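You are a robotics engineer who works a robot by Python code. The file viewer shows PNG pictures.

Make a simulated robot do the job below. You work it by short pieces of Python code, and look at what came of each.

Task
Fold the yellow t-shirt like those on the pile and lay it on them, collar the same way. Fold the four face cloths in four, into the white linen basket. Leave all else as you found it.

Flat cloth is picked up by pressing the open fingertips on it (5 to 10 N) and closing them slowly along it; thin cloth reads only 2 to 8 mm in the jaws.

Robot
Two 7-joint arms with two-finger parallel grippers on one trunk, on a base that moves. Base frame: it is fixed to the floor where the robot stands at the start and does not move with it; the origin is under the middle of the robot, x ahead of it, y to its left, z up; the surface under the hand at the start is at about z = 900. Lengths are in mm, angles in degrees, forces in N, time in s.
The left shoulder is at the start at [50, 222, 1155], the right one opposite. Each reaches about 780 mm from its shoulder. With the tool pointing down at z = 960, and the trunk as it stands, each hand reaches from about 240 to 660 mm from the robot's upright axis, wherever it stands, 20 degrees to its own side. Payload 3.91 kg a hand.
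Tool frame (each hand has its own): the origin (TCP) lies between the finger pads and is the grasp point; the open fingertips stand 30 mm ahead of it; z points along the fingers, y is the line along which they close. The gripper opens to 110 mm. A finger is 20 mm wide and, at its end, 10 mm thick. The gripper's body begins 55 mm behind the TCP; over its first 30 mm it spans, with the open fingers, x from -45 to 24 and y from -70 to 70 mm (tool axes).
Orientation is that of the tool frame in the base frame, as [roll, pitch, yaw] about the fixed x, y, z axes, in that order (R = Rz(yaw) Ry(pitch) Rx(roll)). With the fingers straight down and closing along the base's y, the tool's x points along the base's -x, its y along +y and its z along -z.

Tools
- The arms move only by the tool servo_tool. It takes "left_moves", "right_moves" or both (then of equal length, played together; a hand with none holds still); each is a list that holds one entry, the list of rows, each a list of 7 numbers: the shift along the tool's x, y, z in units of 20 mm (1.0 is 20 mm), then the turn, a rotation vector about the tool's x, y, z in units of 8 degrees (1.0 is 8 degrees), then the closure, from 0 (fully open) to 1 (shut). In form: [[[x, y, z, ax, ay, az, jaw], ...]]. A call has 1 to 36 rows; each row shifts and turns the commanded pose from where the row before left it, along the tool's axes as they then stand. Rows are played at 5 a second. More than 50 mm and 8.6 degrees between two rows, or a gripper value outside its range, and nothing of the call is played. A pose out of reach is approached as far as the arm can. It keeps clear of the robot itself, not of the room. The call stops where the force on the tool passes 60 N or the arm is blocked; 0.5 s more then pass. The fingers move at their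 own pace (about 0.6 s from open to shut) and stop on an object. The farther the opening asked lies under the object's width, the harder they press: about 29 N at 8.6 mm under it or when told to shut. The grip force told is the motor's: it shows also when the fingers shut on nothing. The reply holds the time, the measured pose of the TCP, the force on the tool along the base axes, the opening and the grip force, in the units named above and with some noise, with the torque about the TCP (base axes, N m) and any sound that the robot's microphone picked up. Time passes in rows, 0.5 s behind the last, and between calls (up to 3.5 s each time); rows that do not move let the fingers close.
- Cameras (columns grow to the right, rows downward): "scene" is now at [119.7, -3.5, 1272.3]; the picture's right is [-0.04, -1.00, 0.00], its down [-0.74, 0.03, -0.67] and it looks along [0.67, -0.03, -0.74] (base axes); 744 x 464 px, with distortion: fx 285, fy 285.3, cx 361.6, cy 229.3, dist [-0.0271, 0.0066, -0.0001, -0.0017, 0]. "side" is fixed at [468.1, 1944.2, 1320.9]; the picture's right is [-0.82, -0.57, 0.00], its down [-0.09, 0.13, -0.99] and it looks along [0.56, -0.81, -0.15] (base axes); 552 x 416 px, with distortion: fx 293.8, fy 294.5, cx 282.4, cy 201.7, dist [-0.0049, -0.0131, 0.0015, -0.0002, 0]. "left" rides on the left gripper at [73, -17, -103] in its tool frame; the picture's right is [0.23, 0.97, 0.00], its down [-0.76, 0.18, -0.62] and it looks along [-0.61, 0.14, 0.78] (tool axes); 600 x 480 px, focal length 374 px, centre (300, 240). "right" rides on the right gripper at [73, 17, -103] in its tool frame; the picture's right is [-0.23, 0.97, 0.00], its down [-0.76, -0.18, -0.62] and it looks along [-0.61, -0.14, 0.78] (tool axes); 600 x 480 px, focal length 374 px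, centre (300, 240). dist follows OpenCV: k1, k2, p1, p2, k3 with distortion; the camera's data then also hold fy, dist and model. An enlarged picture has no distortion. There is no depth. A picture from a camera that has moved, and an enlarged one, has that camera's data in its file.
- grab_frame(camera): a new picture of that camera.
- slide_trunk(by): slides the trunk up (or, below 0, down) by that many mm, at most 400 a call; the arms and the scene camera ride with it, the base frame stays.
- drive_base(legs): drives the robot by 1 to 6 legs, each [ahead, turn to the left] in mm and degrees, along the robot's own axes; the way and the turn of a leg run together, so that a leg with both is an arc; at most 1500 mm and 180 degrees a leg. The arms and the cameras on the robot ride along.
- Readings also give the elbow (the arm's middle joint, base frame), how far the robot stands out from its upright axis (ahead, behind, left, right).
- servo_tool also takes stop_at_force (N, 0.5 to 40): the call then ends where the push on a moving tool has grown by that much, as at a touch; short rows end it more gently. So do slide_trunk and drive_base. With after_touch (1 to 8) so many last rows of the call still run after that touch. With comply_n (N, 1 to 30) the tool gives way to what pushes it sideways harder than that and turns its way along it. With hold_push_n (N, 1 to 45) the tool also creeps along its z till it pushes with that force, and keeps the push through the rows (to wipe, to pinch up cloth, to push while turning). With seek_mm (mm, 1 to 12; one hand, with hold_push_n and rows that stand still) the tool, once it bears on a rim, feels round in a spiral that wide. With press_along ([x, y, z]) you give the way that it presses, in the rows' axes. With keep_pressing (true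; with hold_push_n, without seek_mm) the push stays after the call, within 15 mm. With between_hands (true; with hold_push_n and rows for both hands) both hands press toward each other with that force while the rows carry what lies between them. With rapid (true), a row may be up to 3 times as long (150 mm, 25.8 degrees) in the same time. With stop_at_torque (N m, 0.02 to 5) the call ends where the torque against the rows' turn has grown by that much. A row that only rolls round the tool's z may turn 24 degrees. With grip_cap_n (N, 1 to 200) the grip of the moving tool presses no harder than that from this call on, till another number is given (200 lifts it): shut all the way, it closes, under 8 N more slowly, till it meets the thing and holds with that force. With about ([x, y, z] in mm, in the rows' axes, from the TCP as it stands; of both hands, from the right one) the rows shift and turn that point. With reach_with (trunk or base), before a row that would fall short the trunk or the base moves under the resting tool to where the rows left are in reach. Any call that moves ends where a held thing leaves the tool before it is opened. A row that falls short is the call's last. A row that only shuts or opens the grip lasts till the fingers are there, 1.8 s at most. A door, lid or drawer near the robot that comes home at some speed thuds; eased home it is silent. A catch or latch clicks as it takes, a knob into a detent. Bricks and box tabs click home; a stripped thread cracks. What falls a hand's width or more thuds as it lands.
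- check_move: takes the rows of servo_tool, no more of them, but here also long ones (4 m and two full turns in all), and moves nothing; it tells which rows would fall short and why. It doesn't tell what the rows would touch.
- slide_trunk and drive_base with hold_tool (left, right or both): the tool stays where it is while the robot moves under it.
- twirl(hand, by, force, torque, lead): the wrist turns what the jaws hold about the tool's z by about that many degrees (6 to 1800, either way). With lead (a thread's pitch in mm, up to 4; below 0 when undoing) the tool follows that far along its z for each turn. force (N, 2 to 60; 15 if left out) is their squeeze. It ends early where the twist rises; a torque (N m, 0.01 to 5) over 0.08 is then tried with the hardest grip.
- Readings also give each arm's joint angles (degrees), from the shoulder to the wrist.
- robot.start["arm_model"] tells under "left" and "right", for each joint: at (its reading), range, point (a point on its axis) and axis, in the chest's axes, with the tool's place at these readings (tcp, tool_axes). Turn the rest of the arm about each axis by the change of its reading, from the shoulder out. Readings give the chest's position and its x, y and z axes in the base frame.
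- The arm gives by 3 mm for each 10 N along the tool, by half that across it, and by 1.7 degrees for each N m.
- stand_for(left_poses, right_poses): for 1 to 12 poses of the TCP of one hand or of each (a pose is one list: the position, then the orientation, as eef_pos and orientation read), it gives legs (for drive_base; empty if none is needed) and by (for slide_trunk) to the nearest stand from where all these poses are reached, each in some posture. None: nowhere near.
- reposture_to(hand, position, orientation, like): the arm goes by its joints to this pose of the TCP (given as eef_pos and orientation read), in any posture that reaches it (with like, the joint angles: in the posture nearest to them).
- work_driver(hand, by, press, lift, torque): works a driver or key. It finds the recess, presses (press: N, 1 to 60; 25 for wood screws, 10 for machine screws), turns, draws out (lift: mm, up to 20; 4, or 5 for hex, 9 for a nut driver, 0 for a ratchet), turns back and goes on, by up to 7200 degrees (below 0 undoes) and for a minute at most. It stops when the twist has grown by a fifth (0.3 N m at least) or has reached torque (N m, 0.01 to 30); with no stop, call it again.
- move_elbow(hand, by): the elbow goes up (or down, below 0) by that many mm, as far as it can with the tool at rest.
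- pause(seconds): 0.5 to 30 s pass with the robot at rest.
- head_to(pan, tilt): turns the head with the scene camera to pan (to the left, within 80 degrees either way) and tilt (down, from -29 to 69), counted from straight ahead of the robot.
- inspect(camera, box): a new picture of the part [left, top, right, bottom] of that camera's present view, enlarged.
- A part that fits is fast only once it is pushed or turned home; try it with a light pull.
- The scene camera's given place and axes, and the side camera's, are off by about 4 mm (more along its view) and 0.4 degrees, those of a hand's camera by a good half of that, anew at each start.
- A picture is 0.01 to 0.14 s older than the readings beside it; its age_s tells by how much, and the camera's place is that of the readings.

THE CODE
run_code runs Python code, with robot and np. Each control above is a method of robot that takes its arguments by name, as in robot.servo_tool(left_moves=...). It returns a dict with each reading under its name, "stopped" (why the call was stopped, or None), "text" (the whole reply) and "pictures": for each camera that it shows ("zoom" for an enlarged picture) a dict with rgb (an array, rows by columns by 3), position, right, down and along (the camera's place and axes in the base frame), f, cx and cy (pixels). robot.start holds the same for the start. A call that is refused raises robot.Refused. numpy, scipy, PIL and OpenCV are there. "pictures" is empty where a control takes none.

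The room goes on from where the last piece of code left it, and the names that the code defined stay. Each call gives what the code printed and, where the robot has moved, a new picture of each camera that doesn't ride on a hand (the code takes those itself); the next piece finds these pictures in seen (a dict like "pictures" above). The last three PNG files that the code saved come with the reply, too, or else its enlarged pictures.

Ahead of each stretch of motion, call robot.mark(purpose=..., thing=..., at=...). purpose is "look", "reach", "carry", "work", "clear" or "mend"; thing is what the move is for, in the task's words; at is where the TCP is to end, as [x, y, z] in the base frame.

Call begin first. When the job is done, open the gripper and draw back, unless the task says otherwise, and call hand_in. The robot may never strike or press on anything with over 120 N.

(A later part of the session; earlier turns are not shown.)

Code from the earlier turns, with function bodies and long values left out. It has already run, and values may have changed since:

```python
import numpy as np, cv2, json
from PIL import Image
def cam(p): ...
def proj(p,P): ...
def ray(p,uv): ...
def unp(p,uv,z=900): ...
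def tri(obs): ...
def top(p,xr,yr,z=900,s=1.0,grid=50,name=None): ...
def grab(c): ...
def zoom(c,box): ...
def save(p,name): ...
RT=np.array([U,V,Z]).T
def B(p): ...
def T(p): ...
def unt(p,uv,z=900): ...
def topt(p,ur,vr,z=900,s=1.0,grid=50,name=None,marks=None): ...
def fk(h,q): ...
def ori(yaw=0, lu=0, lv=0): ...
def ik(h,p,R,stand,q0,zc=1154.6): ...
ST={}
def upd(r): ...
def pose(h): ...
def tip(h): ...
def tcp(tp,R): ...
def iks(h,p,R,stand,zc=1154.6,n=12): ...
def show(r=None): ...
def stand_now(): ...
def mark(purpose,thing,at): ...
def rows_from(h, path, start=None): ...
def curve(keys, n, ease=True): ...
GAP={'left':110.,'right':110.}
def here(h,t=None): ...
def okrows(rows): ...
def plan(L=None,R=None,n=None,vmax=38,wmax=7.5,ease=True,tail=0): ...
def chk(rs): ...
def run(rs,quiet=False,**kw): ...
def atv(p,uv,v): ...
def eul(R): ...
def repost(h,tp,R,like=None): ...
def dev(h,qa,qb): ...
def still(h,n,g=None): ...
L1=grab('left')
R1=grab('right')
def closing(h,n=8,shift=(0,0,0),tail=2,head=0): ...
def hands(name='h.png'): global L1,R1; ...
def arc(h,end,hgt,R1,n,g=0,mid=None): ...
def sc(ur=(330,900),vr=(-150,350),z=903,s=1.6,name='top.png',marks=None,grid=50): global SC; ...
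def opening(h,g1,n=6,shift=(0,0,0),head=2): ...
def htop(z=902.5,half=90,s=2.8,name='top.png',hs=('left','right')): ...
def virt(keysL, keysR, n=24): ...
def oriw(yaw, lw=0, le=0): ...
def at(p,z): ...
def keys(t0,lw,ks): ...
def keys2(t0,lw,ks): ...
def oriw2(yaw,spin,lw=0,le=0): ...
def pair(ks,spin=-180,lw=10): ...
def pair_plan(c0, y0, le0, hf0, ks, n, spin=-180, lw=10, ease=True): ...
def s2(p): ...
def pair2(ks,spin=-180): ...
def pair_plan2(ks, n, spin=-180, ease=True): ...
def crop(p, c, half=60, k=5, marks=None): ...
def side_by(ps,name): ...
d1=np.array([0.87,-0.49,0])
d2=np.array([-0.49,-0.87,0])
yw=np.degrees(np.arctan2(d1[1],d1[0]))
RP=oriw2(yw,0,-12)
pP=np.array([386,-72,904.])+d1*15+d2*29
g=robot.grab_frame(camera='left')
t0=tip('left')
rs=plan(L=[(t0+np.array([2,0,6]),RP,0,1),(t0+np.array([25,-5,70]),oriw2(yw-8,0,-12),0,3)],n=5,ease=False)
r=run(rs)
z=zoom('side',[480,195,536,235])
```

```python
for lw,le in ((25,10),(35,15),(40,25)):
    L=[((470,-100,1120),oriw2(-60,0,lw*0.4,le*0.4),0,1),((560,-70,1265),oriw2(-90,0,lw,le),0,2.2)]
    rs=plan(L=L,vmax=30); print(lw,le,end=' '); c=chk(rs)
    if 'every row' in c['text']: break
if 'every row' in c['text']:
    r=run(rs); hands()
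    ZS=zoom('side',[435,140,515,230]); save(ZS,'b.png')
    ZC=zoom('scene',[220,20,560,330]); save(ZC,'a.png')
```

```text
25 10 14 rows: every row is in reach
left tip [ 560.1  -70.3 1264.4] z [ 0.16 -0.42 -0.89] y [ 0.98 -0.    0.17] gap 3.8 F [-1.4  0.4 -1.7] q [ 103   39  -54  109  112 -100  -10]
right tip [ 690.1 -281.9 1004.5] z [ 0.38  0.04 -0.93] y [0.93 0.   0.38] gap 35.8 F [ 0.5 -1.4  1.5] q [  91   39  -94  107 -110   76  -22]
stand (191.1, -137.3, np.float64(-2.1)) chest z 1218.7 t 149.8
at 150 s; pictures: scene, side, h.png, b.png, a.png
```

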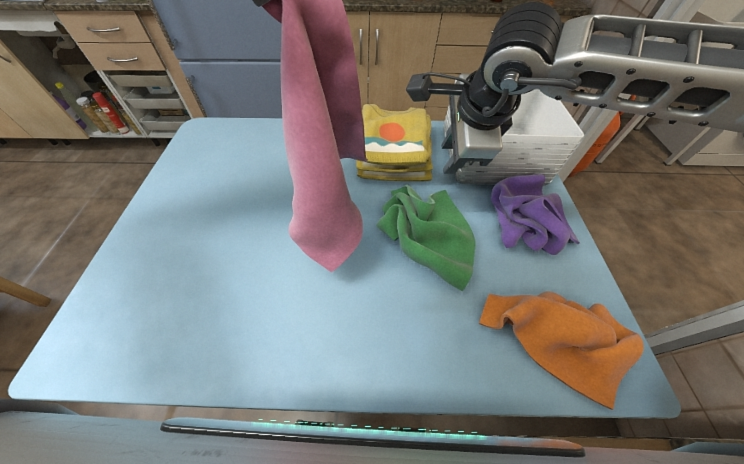

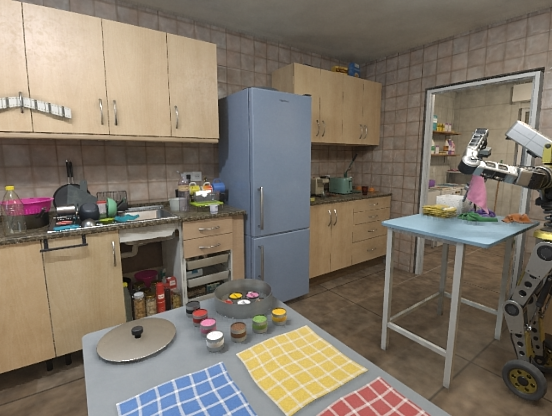

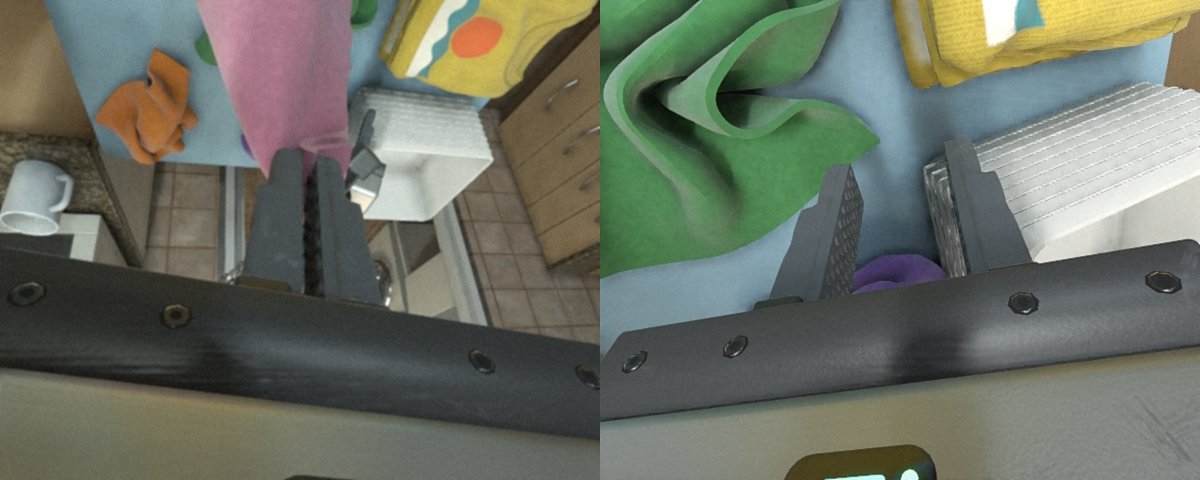

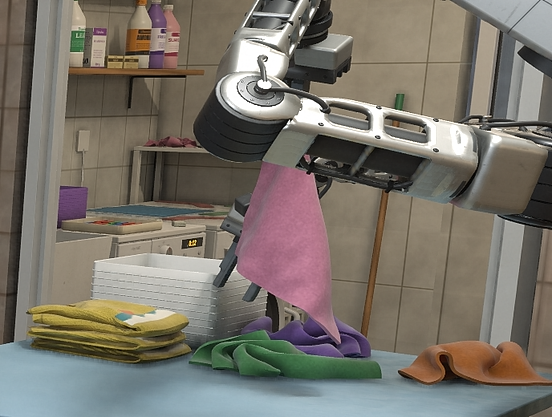

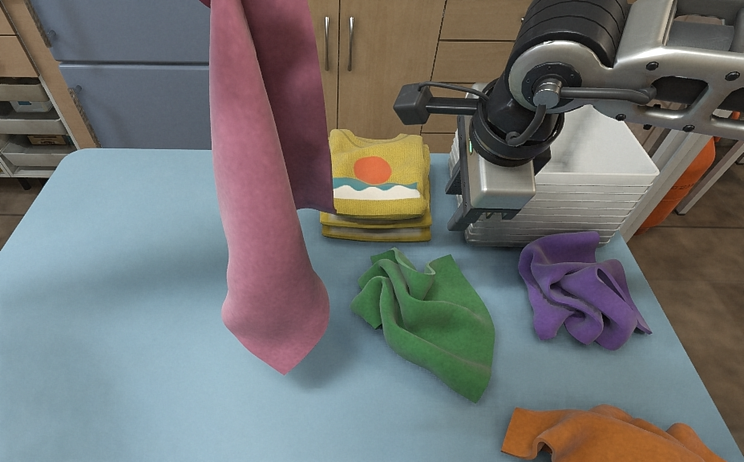

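```python
def onray(p,uv,P0,dists):
    C,D=ray(p,[uv]); C=C@RT; D=D[0]@RT; out=[]
    for d in dists:
        b=(C-P0)@D; disc=b*b-((C-P0)@(C-P0)-d*d)
        out.append(np.round(C+D*(-b+np.sqrt(disc))) if disc>0 else None)
    return out
print('B',onray(ZC,(336,212),tip('left'),[215,230,245,260]))
X,er=tri([(ZC,(284,374)),(ZS,(340,343))]); print('C',T(X),er,np.linalg.norm(T(X)-tip('left')))
ZB=zoom('scene',[300,70,420,190]); save(ZB,'a.png')
ZS2=zoom('side',[458,175,498,215]); save(ZS2,'b.png')
for P in onray(ZC,(336,212),tip('left'),[215,230,245,260]):
    if P is not None: print(P,proj(ZS2,B(P)),proj(L1,B(P)))
print('D',[atv(ZS,(237,275),v) for v in (-20,-60,-100)])
```

```text
B [array([ 612., -140., 1068.]), array([ 627., -140., 1055.]), array([ 641., -140., 1044.]), array([ 654., -140., 1032.])]
C [483.8 -93.9 974.8] [5.7, 5.7] 300.41106837132367
[ 612. -140. 1068.] [[192.86932883 215.85075493]] [[325.88913615  34.15346926]]
[ 627. -140. 1055.] [[164.86677569 233.594123  ]] [[341.27675382  26.42852974]]
[ 641. -140. 1044.] [[139.25877041 248.17761176]] [[355.06546516  20.44565391]]
[ 654. -140. 1032.] [[115.51882528 264.2865012 ]] [[366.98362304  13.84668461]]
D [array([ 583.,  -20., 1058.]), array([ 598.,  -60., 1053.]), array([ 613., -100., 1048.])]
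at 154 s; pictures: a.png, b.png
```

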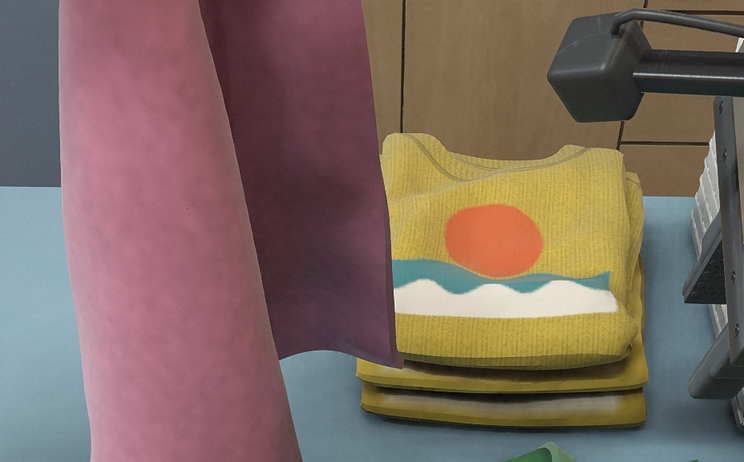

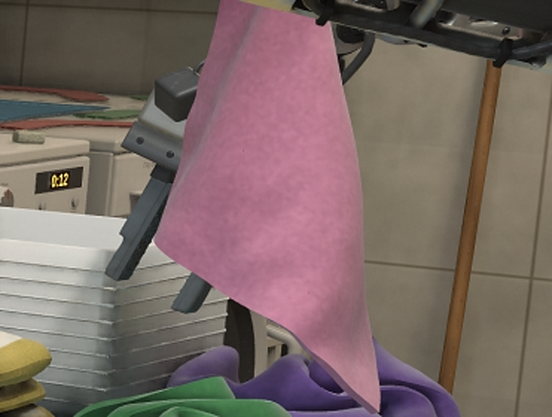

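```python
z=zoom('left',[170,0,420,200]); save(z,'a.png')
z=zoom('scene',[240,0,400,100]); save(z,'b.png')
z=zoom('side',[458,150,498,190]); save(z,'c.png')
pr,Rr=pose('right'); g=ST['right_finger_gap']
print(proj(ZS2,B([tip('right')+Rr[:,1]*(g/2+5),tip('right')-Rr[:,1]*(g/2+5)])))
```

```text
[[113.85038431 263.59703932]
 [179.30169655 296.09299755]]
at 155 s; pictures: a.png, b.png, c.png
```

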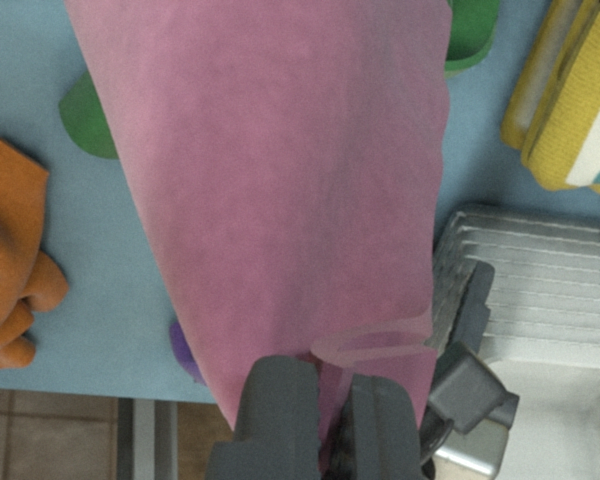

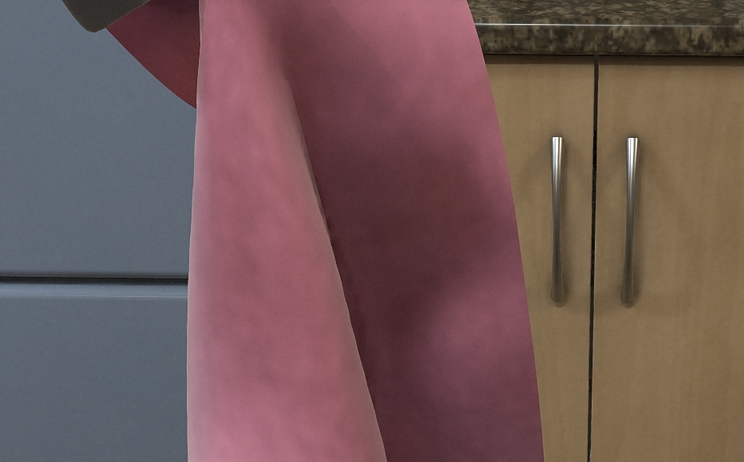

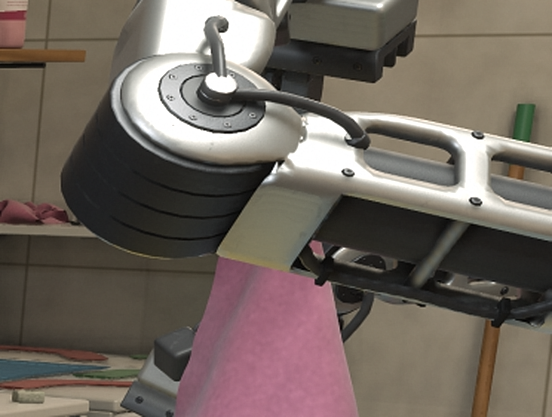

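```python
RG=oriw2(-90,0,-88,0)
mark('reach','pink face cloth, second corner',(612,-148,1082))
rs=plan(R=[((650,-262,1055),oriw2(-90,0,-45,10),50,1),((614,-205,1082),RG,64,2)],wmax=8.4); c=chk(rs)
if 'every row' in c['text']:
    r=run(rs); hands()
    ZC=zoom('scene',[300,70,480,190]); save(ZC,'a.png')
```

```text
14 rows: every row is in reach
left tip [ 560.   -70.4 1264.1] z [ 0.16 -0.42 -0.89] y [ 0.98 -0.    0.17] gap 3.8 F [-1.   0.6 -1.3] q [ 103   39  -54  109  112 -100  -10]
right tip [ 614.4 -205.6 1082.6] z [-0.    1.   -0.03] y [ 1. -0. -0.] gap 64.8 F [ 1.8 -1.1  0.7] q [ 49  52 -60 100 -26  51 -89]
stand (191.1, -137.3, np.float64(-2.1)) chest z 1219.2 t 158.3
at 159 s; pictures: scene, side, h.png, a.png
```

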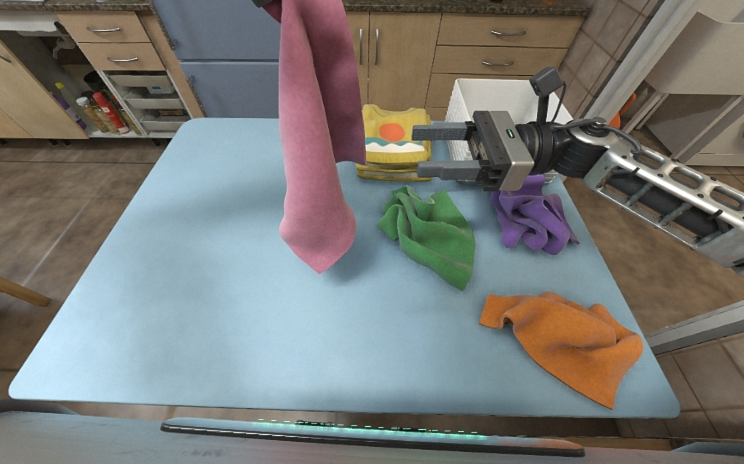

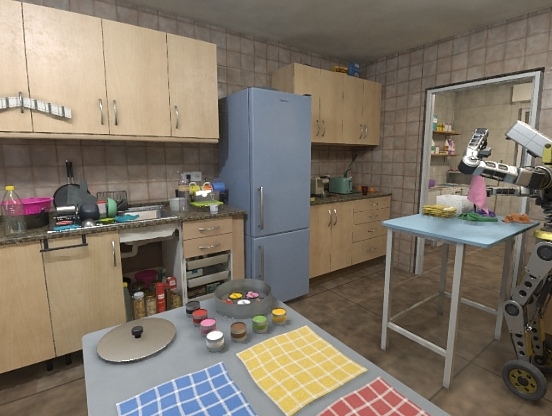

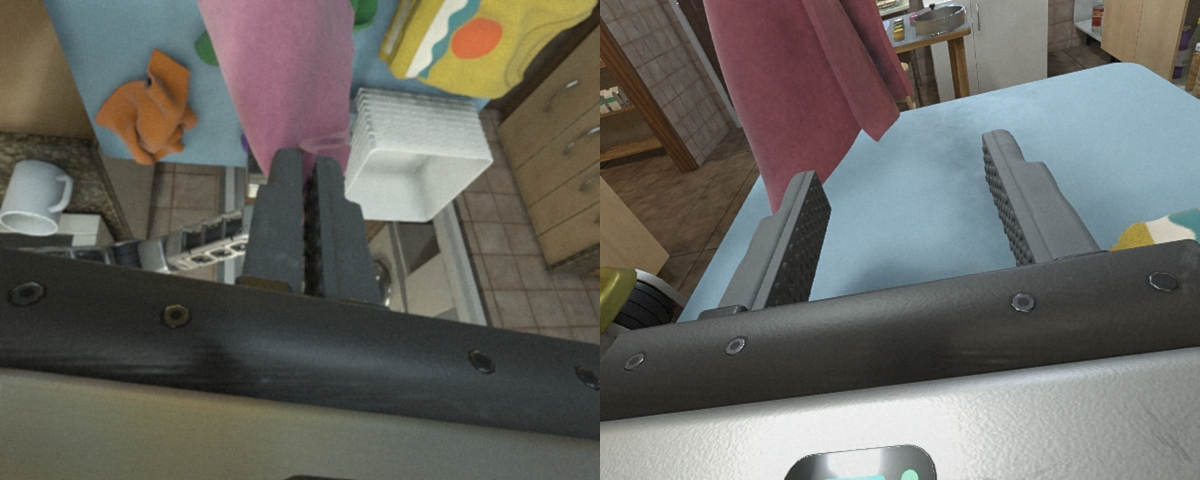

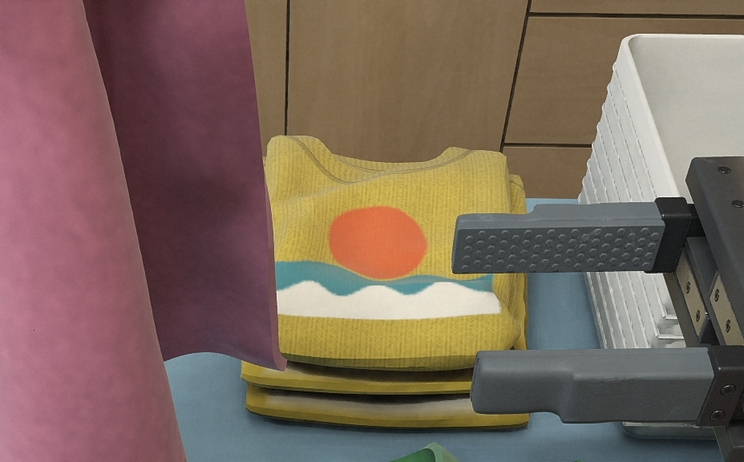

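```python
ZR=zoom('right',[190,10,370,154]); save(ZR,'b.png')
X,er=tri([(ZC,(286,369)),(R1,(278,141))]); print(T(X),er,np.linalg.norm(T(X)-tip('left')))
pr,Rr=pose('right'); g=ST['right_finger_gap']
print('check fingertips',proj(ZC,B([tip('right')+Rr[:,1]*(g/2)-Rr[:,0]*10,tip('right')-Rr[:,1]*(g/2+10)-Rr[:,0]*10])))
```

```text
[ 598.5 -140.7 1072. ] [0.4, 0.4] 208.1507866908025
check fingertips [[458.78286061 282.00930169]
 [479.04464528 421.81551188]]
at 159 s; pictures: b.png
```

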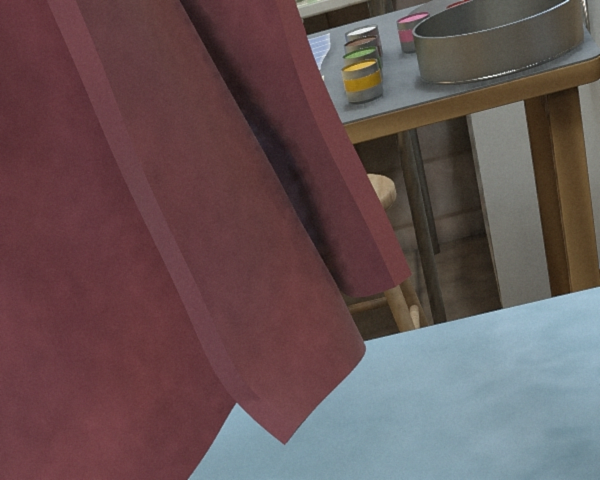

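```python
for a,b in [((286,369),(285,443)),((286,369),(232,402)),((278,345),(228,390)),((205,351),(365,350))]:
    X,er=tri([(ZC,a),(ZR,b)]); print(a,b,T(X),er)
def match(p1,uv,p2,poly):
    # point of polyline poly in p2 that best meets the ray uv of p1
    best=None
    for (a,b) in zip(poly[:-1],poly[1:]):
        for s in np.linspace(0,1,60):
            q=np.array(a)*(1-s)+np.array(b)*s; X,er=tri([(p1,uv),(p2,q)])
            if best is None or er[0]<best[0]: best=(er[0],T(X),np.round(q))
    return best
for uv in [(278,340),(274,290),(270,230),(262,150)]:
    print(uv,match(ZC,uv,ZR,[(60,0),(140,195),(225,390),(285,443)]))
```

```text
(286, 369) (285, 443) [ 597.5 -141.1 1072. ] [0.3, 0.3]
(286, 369) (232, 402) [ 590.1 -140.5 1079.8] [0.8, 0.8]
(278, 345) (228, 390) [ 592.1 -139.  1084.3] [2.7, 2.7]
(205, 351) (365, 350) [ 610.4 -111.2 1071.1] [1.7, 1.7]
(278, 340) (0.0, array([ 588.5, -137.9, 1092.8]), array([198., 327.]))
(274, 290) (0.1, array([ 585.7, -136.4, 1114.9]), array([136., 185.]))
(270, 230) (0.1, array([ 583.7, -135. , 1137.8]), array([67., 17.]))
(262, 150) (9.9, array([ 588.9, -134.5, 1148.4]), array([60.,  0.]))
at 159 s; pictures: none, as the robot has not moved
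```

```python
rs=plan(R=[((597,-160,1087),RG,52,1),((596,-114,1088),RG,46,2.1)],n=6); 
rs['right']+=[[0,0,0,0,0,0,j] for j in (0.75,0.9,1,1)]
c=chk(rs); r=run(rs); print(ST['right_finger_force']); hands()
ZC=zoom('scene',[260,70,480,210]); save(ZC,'a.png')
```

```text
10 rows: every row is in reach
left tip [ 560.1  -70.4 1264.1] z [ 0.16 -0.42 -0.89] y [ 0.98 -0.    0.17] gap 3.8 F [-1.   0.6 -1.3] q [ 103   39  -54  109  112 -100  -10]
right tip [ 595.5 -113.4 1087.5] z [-0.    1.   -0.04] y [ 1. -0. -0.] gap 3.5 F [ 1.6 -1.3 -1.4] q [ 53  43 -67 106 -35  36 -81]
stand (191.1, -137.3, np.float64(-2.1)) chest z 1219.2 t 166.0
6.4
at 166 s; pictures: scene, side, h.png, a.png
```

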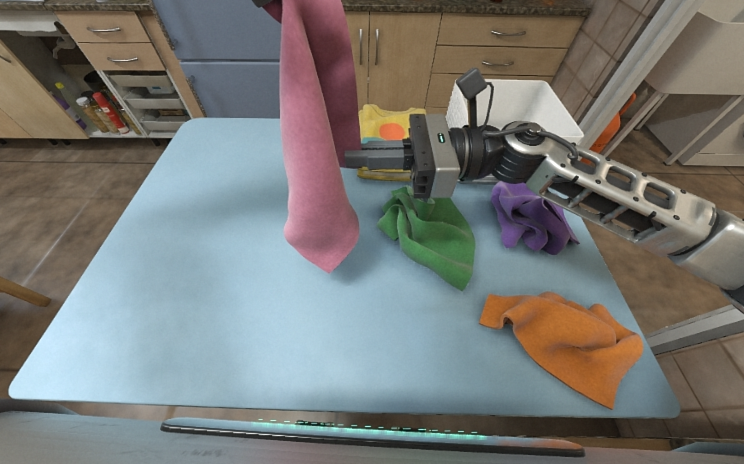

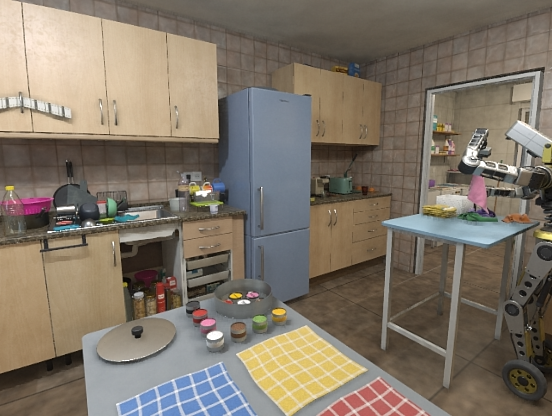

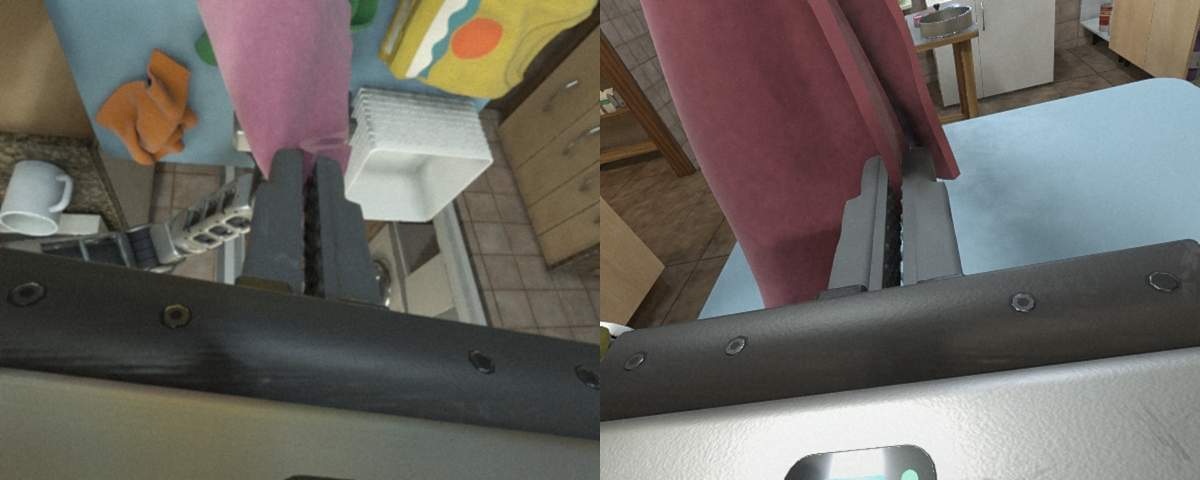

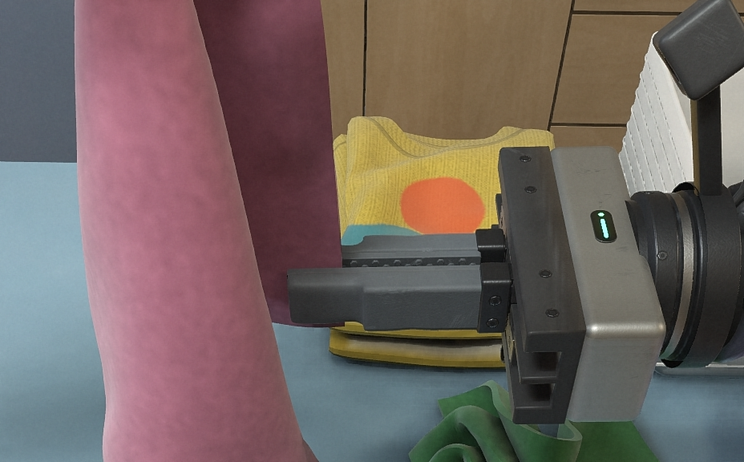

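```python
mark('work','pink face cloth, spread it',(610,-112,1195))
rs=plan(L=[((610,83,1165),oriw2(-90,0,0,0),0)],R=[((610,-112,1165),oriw2(-90,0,-3,0),0)],wmax=7.5); c=chk(rs)
if 'every row' in c['text']:
    r=run(rs); print(ST['right_finger_force']); hands()
    ZS=zoom('side',[425,150,505,240]); save(ZS,'b.png')
    ZC=zoom('scene',[130,30,450,290]); save(ZC,'a.png')
```

```text
15 rows: every row is in reach
left tip [ 610.2   81.9 1165.1] z [-0. -0. -1.] y [ 1. -0.  0.] gap 3.8 F [-0.  -0.9  0.8] q [ 112   52  -87  103  109 -107  -34]
right tip [ 609.3 -111.9 1165. ] z [ 0.    0.05 -1.  ] y [ 1. -0.  0.] gap 3.5 F [ 0.2 -0.2 -0.9] q [ 123    6 -102   80  -55   86  -22]
stand (191.1, -137.3, np.float64(-2.1)) chest z 1219.1 t 169.9
6.2
at 170 s; pictures: scene, side, h.png, b.png, a.png
```

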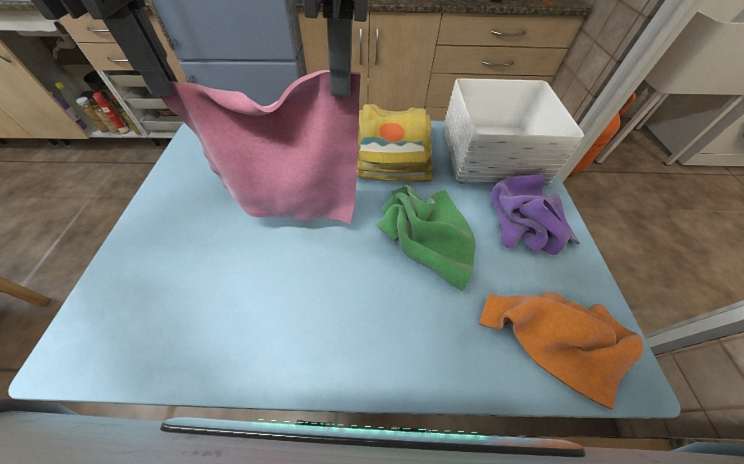

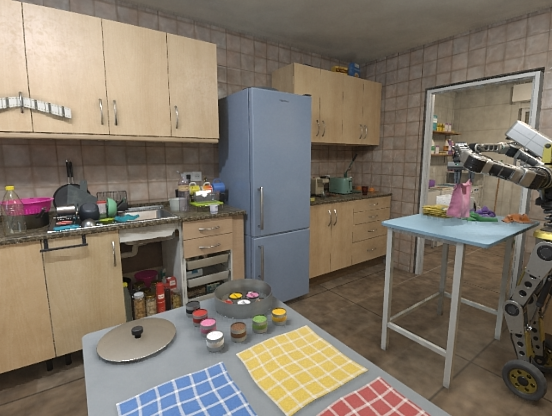

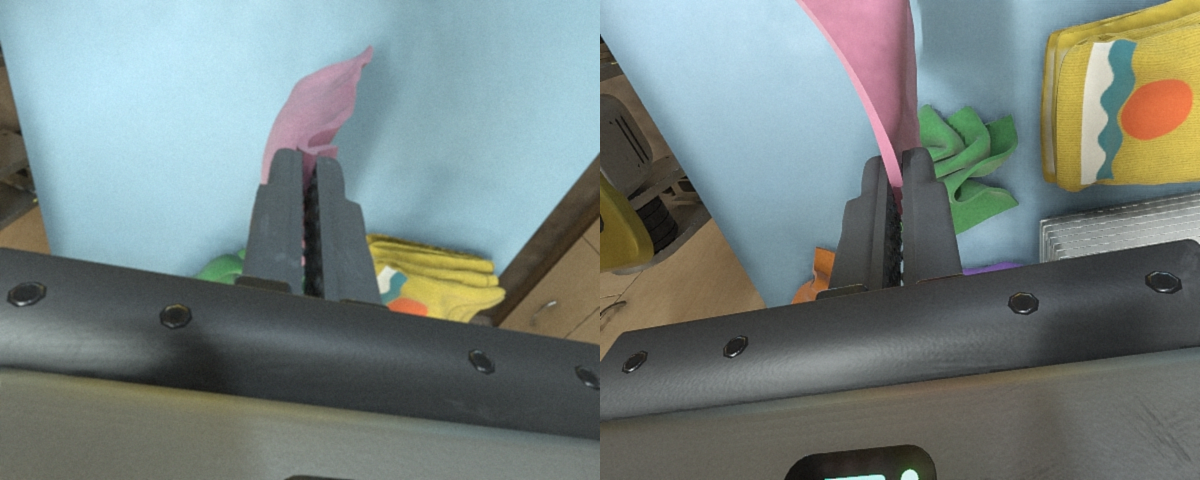

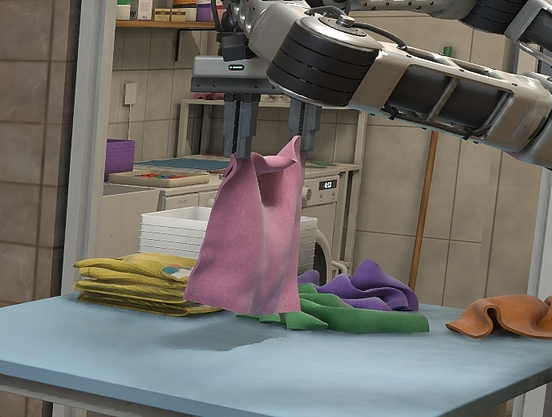

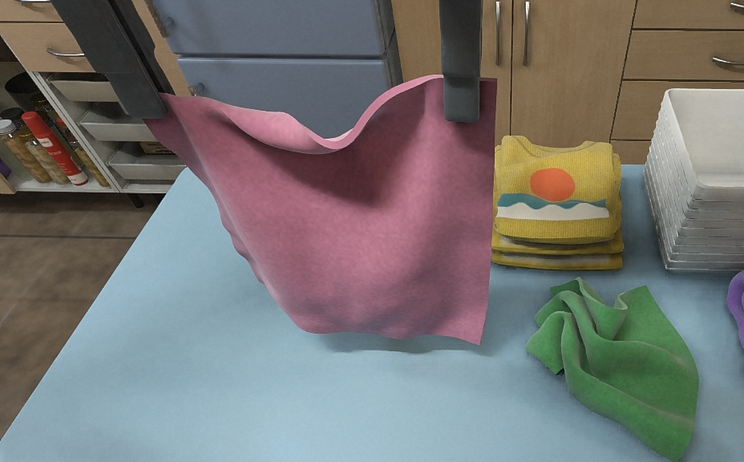

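```python
X,er=tri([(ZC,(482,344)),(ZS,(298,314))]); print('C',T(X),er)
X,er=tri([(L1,(372,45)),(ZS,(185,296))]); print('D',T(X),er)
def bar(ks,vl,vr,dl=(0,0),lws=(0,-3),n=None,ease=True,yaw=-90,**kw):
    # ks: (u, z, lean, gap, t) for both hands; dl: offset (u,z) of the left one
    L=[((u+dl[0],vl,z+dl[1]),oriw2(yaw,0,lws[0],le),g,t) for u,z,le,g,t in ks]
    R=[((u,vr,z),oriw2(yaw,0,lws[1],le),g,t) for u,z,le,g,t in ks]
    return plan(L=L,R=R,n=n,ease=ease,**kw)
mark('work','pink face cloth, lay down and fold in half',(635,-122,950))
rs=bar([(665,1128,10,0,1.5),(650,1104,14,0,2.2),(612,1080,18,0,3.2),(570,1042,15,0,4.4),(545,1006,5,0,5.4)],92,-122,dl=(0,-5),n=20); c=chk(rs)
if 'every row' in c['text']:
    r=run(rs); print(ST['right_finger_force']); hands()
    ZS=zoom('side',[425,160,505,240]); save(ZS,'b.png')
    ZC=zoom('scene',[130,110,450,320]); save(ZC,'a.png')
```

```text
C [ 598.4 -116.7  930.8] [7.9, 7.9]
D [656.3 103.3 969.4] [7.3, 7.3]
20 rows: every row is in reach
left tip [ 545.    91.7 1000.7] z [ 0.09 -0.   -1.  ] y [1.   0.   0.09] gap 3.8 F [-0.9  0.2  1.5] q [ 96  68 -96 132  86 -86 -24]
right tip [ 545.8 -122.1 1005.7] z [ 0.09  0.05 -1.  ] y [1.   0.   0.09] gap 3.5 F [0.3 0.2 0.7] q [ 117    8 -115  109  -75   61    1]
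stand (191.1, -137.3, np.float64(-2.1)) chest z 1218.9 t 174.7
6.2
at 175 s; pictures: scene, side, h.png, b.png, a.png
```

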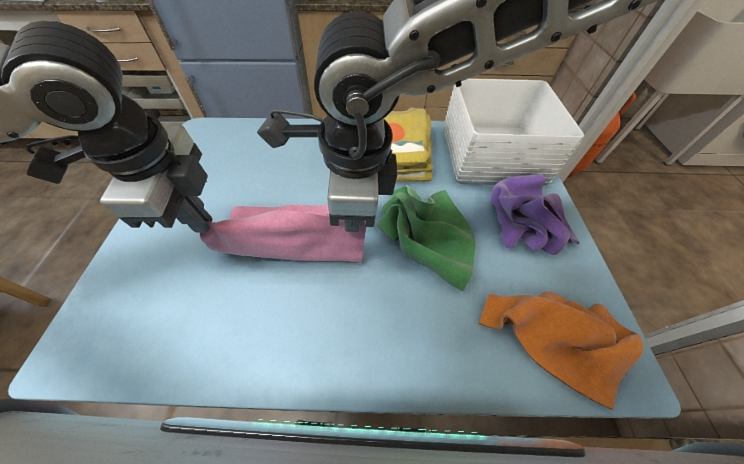

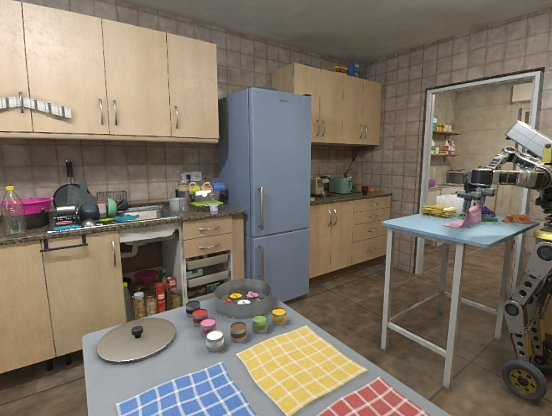

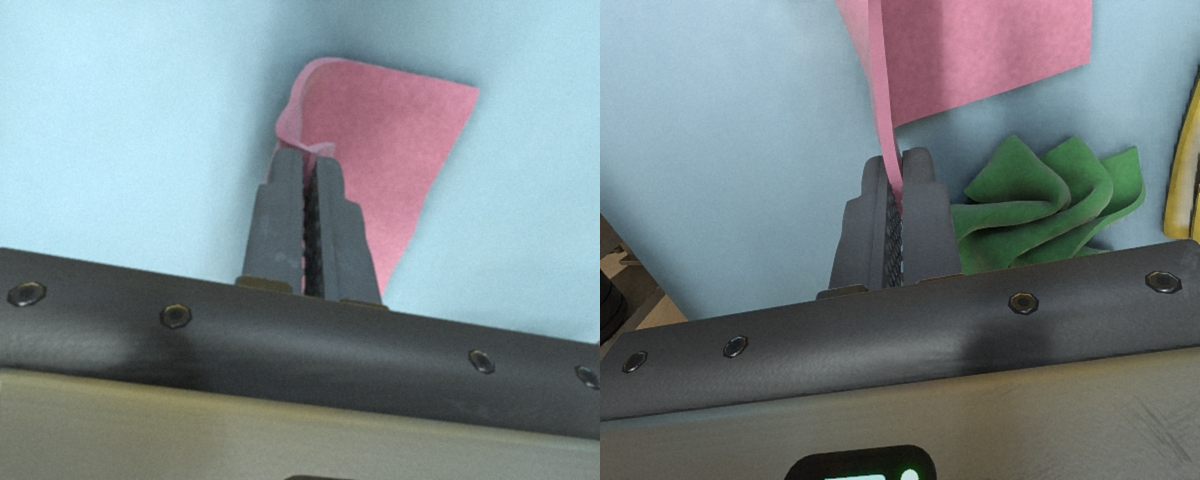

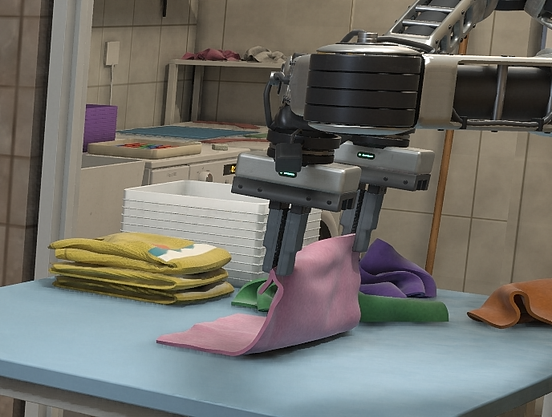

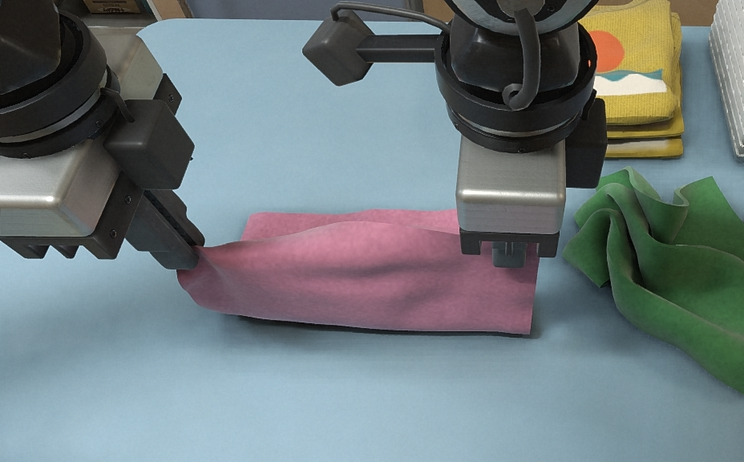

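```python
print('D',unt(L1,[(479,88),(400,68),(430,185)],904)); print('C',unt(R1,[(488,63),(300,125),(492,3)],904))
print('scene',unt(ZC,[(252,213),(455,210)],904), unt(ZC,[(530,333),(240,318)],915))
a=topt(L1,(500,720),(-160,130),z=904,s=2,grid=25); b=topt(R1,(500,720),(-160,130),z=904,s=2,grid=25)
Image.fromarray(np.hstack([a,b])).save('top.png')
print('right hold, edge over tips', atv(R1,(298,212),-136), atv(R1,(287,150),-110))
```

```text
D [[660.9 121.9 904. ]
 [607.  122.5 904. ]
 [661.6  51.3 904. ]]
C [[ 670.1 -125.3  904. ]
 [ 550.3 -133.5  904. ]
 [ 670.5  -93.6  904. ]]
scene [[665.7 119.3 904. ]
 [672.4 -63.4 904. ]] [[ 540.1 -133.4  915. ]
 [ 549.7   92.   915. ]]
right hold, edge over tips [ 541. -136. 1007.] [ 543. -110. 1002.]
at 175 s; pictures: top.png
```

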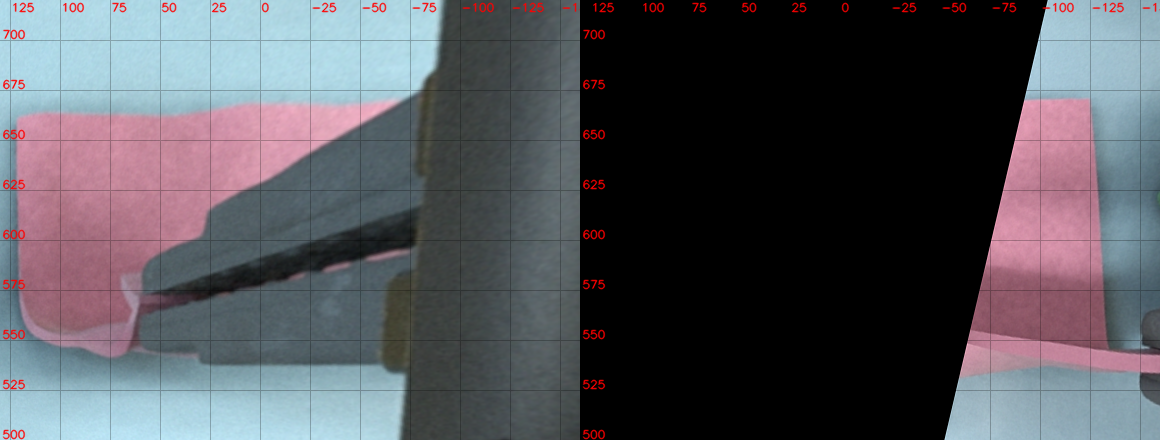

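```python
L=[((575,98,978),oriw2(-90,0,0,-8),0,1),((603,104,942),oriw2(-90,0,0,-20),0,2),((614,106,918),oriw2(-90,0,0,-25),0,2.7)]
R=[((584,-118,984),oriw2(-90,0,-3,-5),0,1),((621,-113,948),oriw2(-90,0,-3,-13),0,2),((637,-111,922),oriw2(-90,0,-3,-16),0,2.7)]
rs=plan(L=L,R=R,n=11); c=chk(rs)
if 'every row' in c['text']:
    r=run(rs); hands()
    ZS=zoom('side',[435,185,495,235]); save(ZS,'b.png')
    sc(ur=(500,760),vr=(-200,190),z=908,s=2.4,grid=25)
```

```text
11 rows: every row is in reach
left tip [614.  106.5 917.9] z [-0.43  0.01 -0.9 ] y [ 0.9   0.   -0.43] gap 3.8 F [-0.3  0.9  0.4] q [  84   44 -101   82  104  -95  -51]
right tip [ 637.3 -110.3  922.4] z [-0.27  0.06 -0.96] y [ 0.96 -0.   -0.28] gap 3.5 F [-0.5 -0.1 -1.6] q [  92   -2 -113   59  -60   78  -37]
stand (191.1, -137.3, np.float64(-2.1)) chest z 1218.8 t 177.6
at 178 s; pictures: scene, side, h.png, b.png, top.png
```

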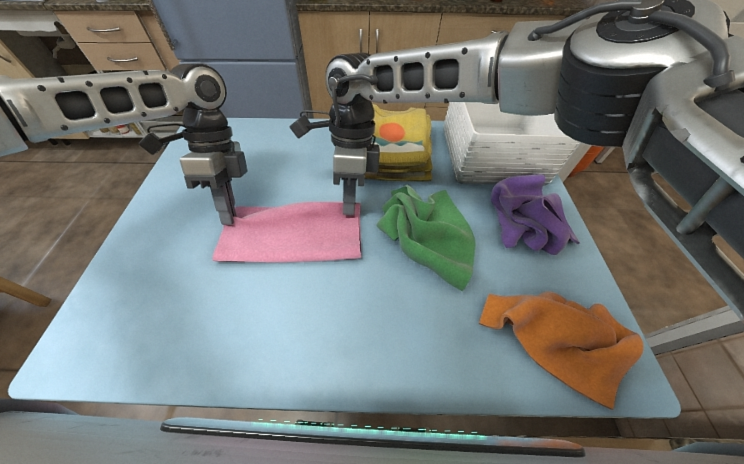

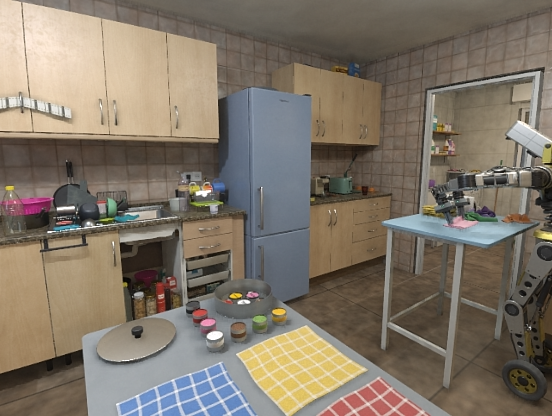

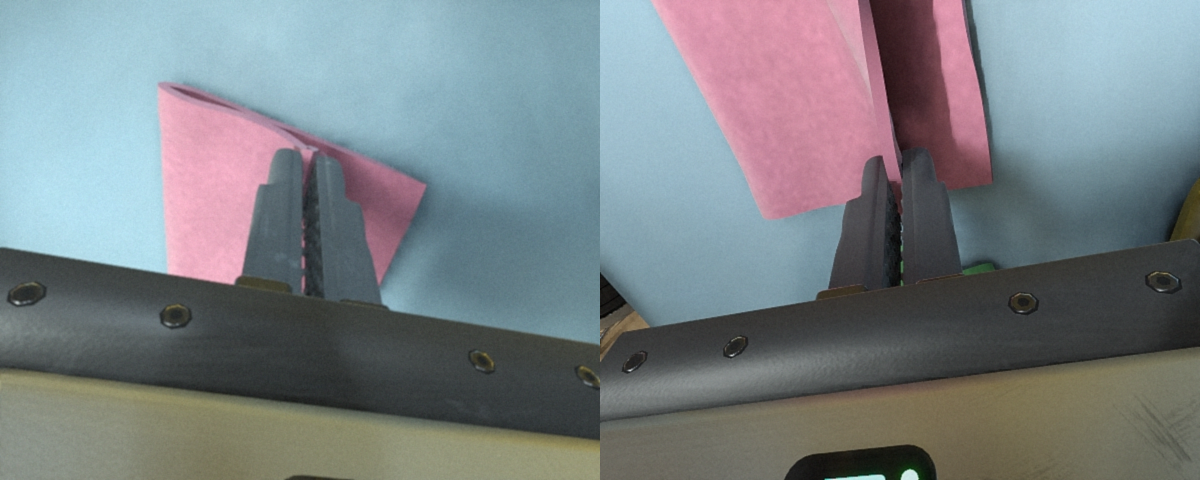

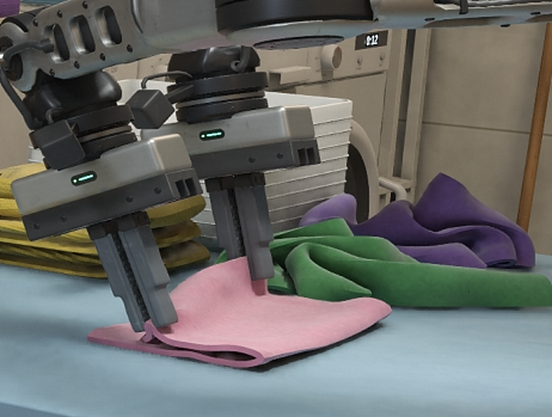

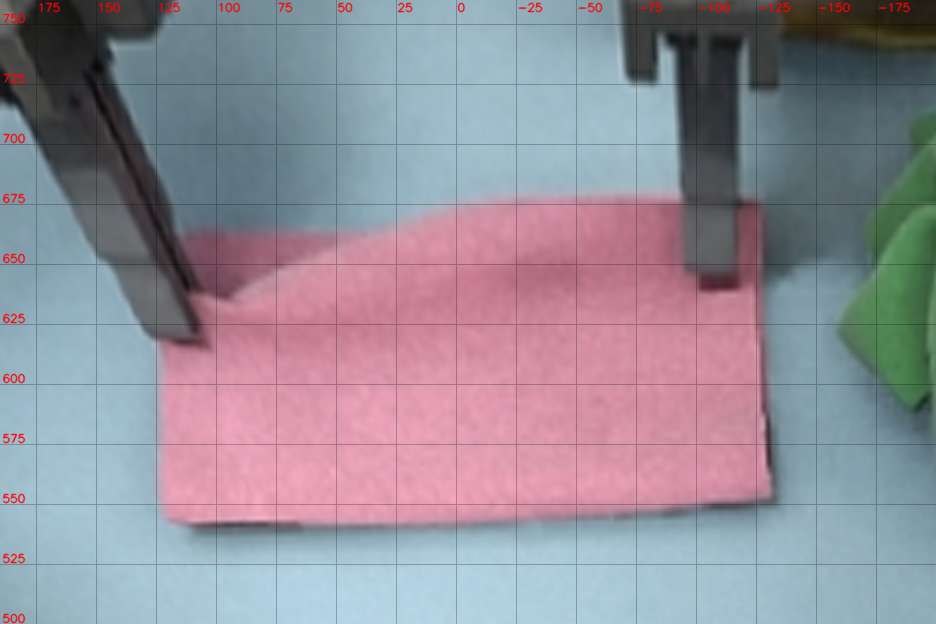

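```python
mark('clear','pink face cloth',(625,-70,1020))
L=[((628,106,924),oriw2(-90,0,0,-18),34,1),((640,110,950),oriw2(-90,0,0,-10),40,1.8),((620,160,1010),oriw2(-90,0,0,0),40,3.4)]
R=[((650,-111,926),oriw2(-90,0,-3,-10),30,1),((658,-108,955),oriw2(-88,0,-3,-4),40,1.8),((630,-75,990),oriw2(-66,0,0,0),60,3.4)]
rs=plan(L=L,R=R,n=10,ease=False); c=chk(rs)
if 'every row' in c['text']:
    r=run(rs); hands()
    ZS=zoom('side',[435,185,495,235]); save(ZS,'b.png')
    sc(ur=(500,760),vr=(-200,190),z=908,s=2.4,grid=25)
```

```text
10 rows: every row is in reach
left tip [ 619.9  160.6 1010.2] z [ 0. -0. -1.] y [ 1.   -0.01  0.  ] gap 39.5 F [-0.3 -0.4  0.3] q [ 96  67 -96 108  92 -89 -47]
right tip [629.6 -75.1 990.2] z [-0. -0. -1.] y [ 0.91  0.41 -0.  ] gap 59.5 F [ 0.8  0.7 -0.3] q [ 105   -4 -112   75  -69   73  -43]
stand (191.1, -137.3, np.float64(-2.1)) chest z 1221.0 t 180.0
at 180 s; pictures: scene, side, h.png, b.png, top.png
```

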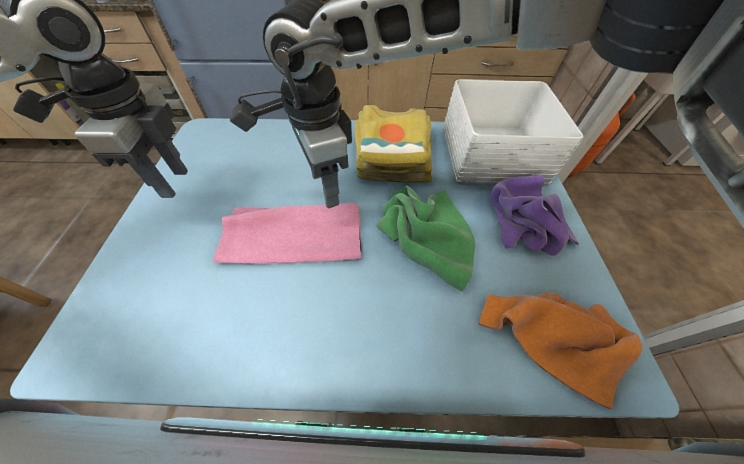

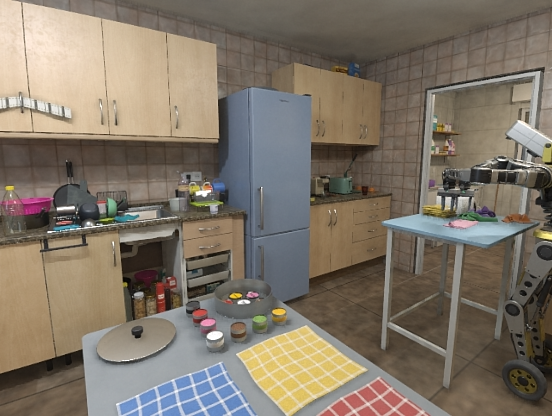

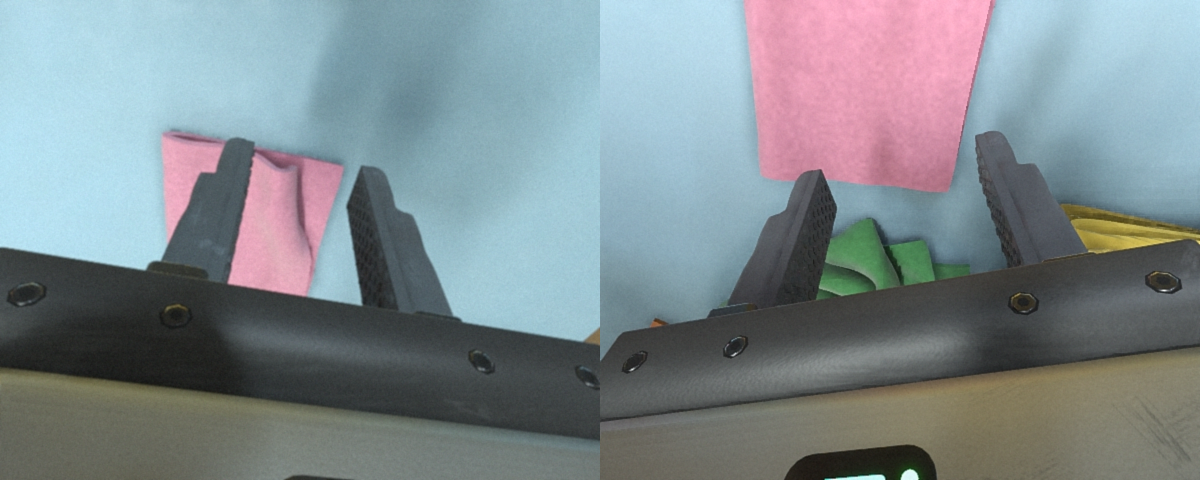

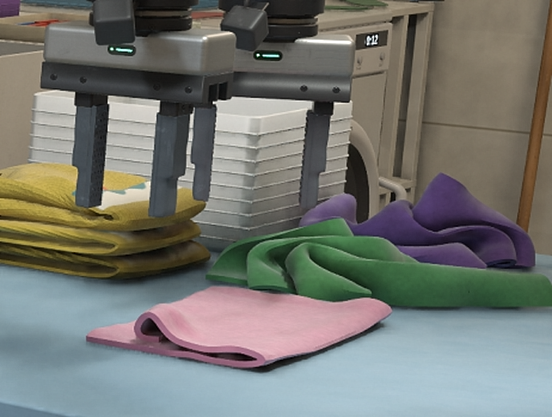

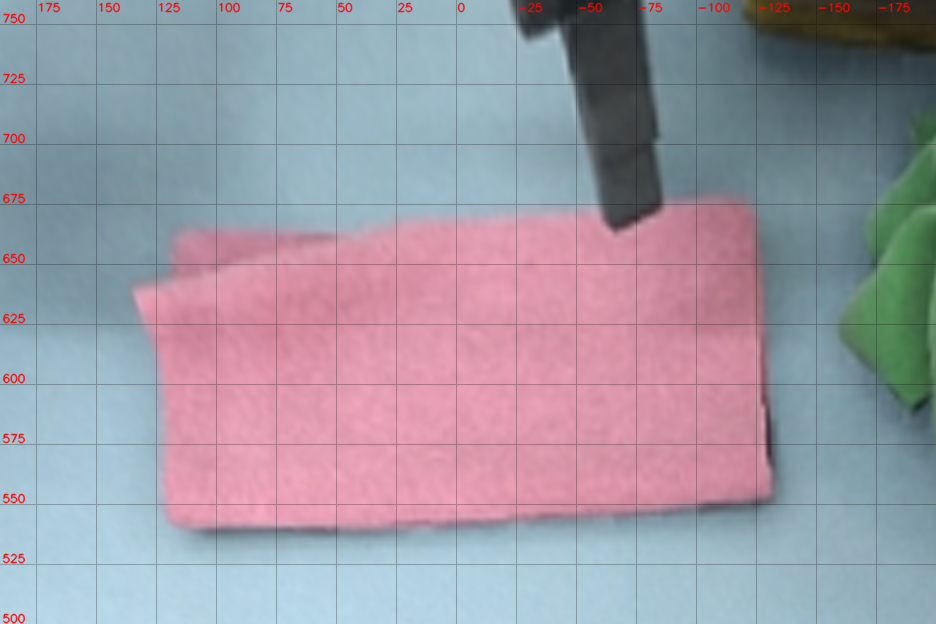

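```python
pm=np.array([604,-2,908.]); RM=oriw2(2,0,0,0)
mark('reach','pink face cloth, middle of the strip',at(pm,938))
rs=plan(R=[(at(pm+np.array([4,-12,0]),960),oriw2(-12,0,0,0),70,1),(at(pm,913),RM,70,1.45)],wmax=8.4); c=chk(rs)
if 'every row' in c['text']:
    r=run(rs,quiet=True)
    mark('work','pink face cloth, second fold',at(pm,938))
    r=run({'right':closing('right',10,head=4,tail=3)},hold_push_n=10); print(ST['right_finger_force'])
    hands(); ZS=zoom('side',[435,185,495,235]); save(ZS,'b.png'); ZC=zoom('scene',[190,150,410,290]); save(ZC,'a.png')
```

```text
12 rows: every row is in reach
left tip [ 619.5  160.  1010.4] z [ 0. -0. -1.] y [ 1.   -0.01  0.  ] gap 39.5 F [-0.9  0.3  0.3] q [ 96  67 -96 108  92 -89 -47]
right tip [ 6.048e+02 -5.000e-01  9.065e+02] z [ 0.01  0.01 -1.  ] y [-0.03  1.    0.01] gap 10.2 F [1.5 0.6 9.9] q [  90  -18 -111   61  -79   71 -107]
stand (191.1, -137.3, np.float64(-2.1)) chest z 1221.0 t 188.2
24.6
at 188 s; pictures: scene, side, h.png, b.png, a.png
```

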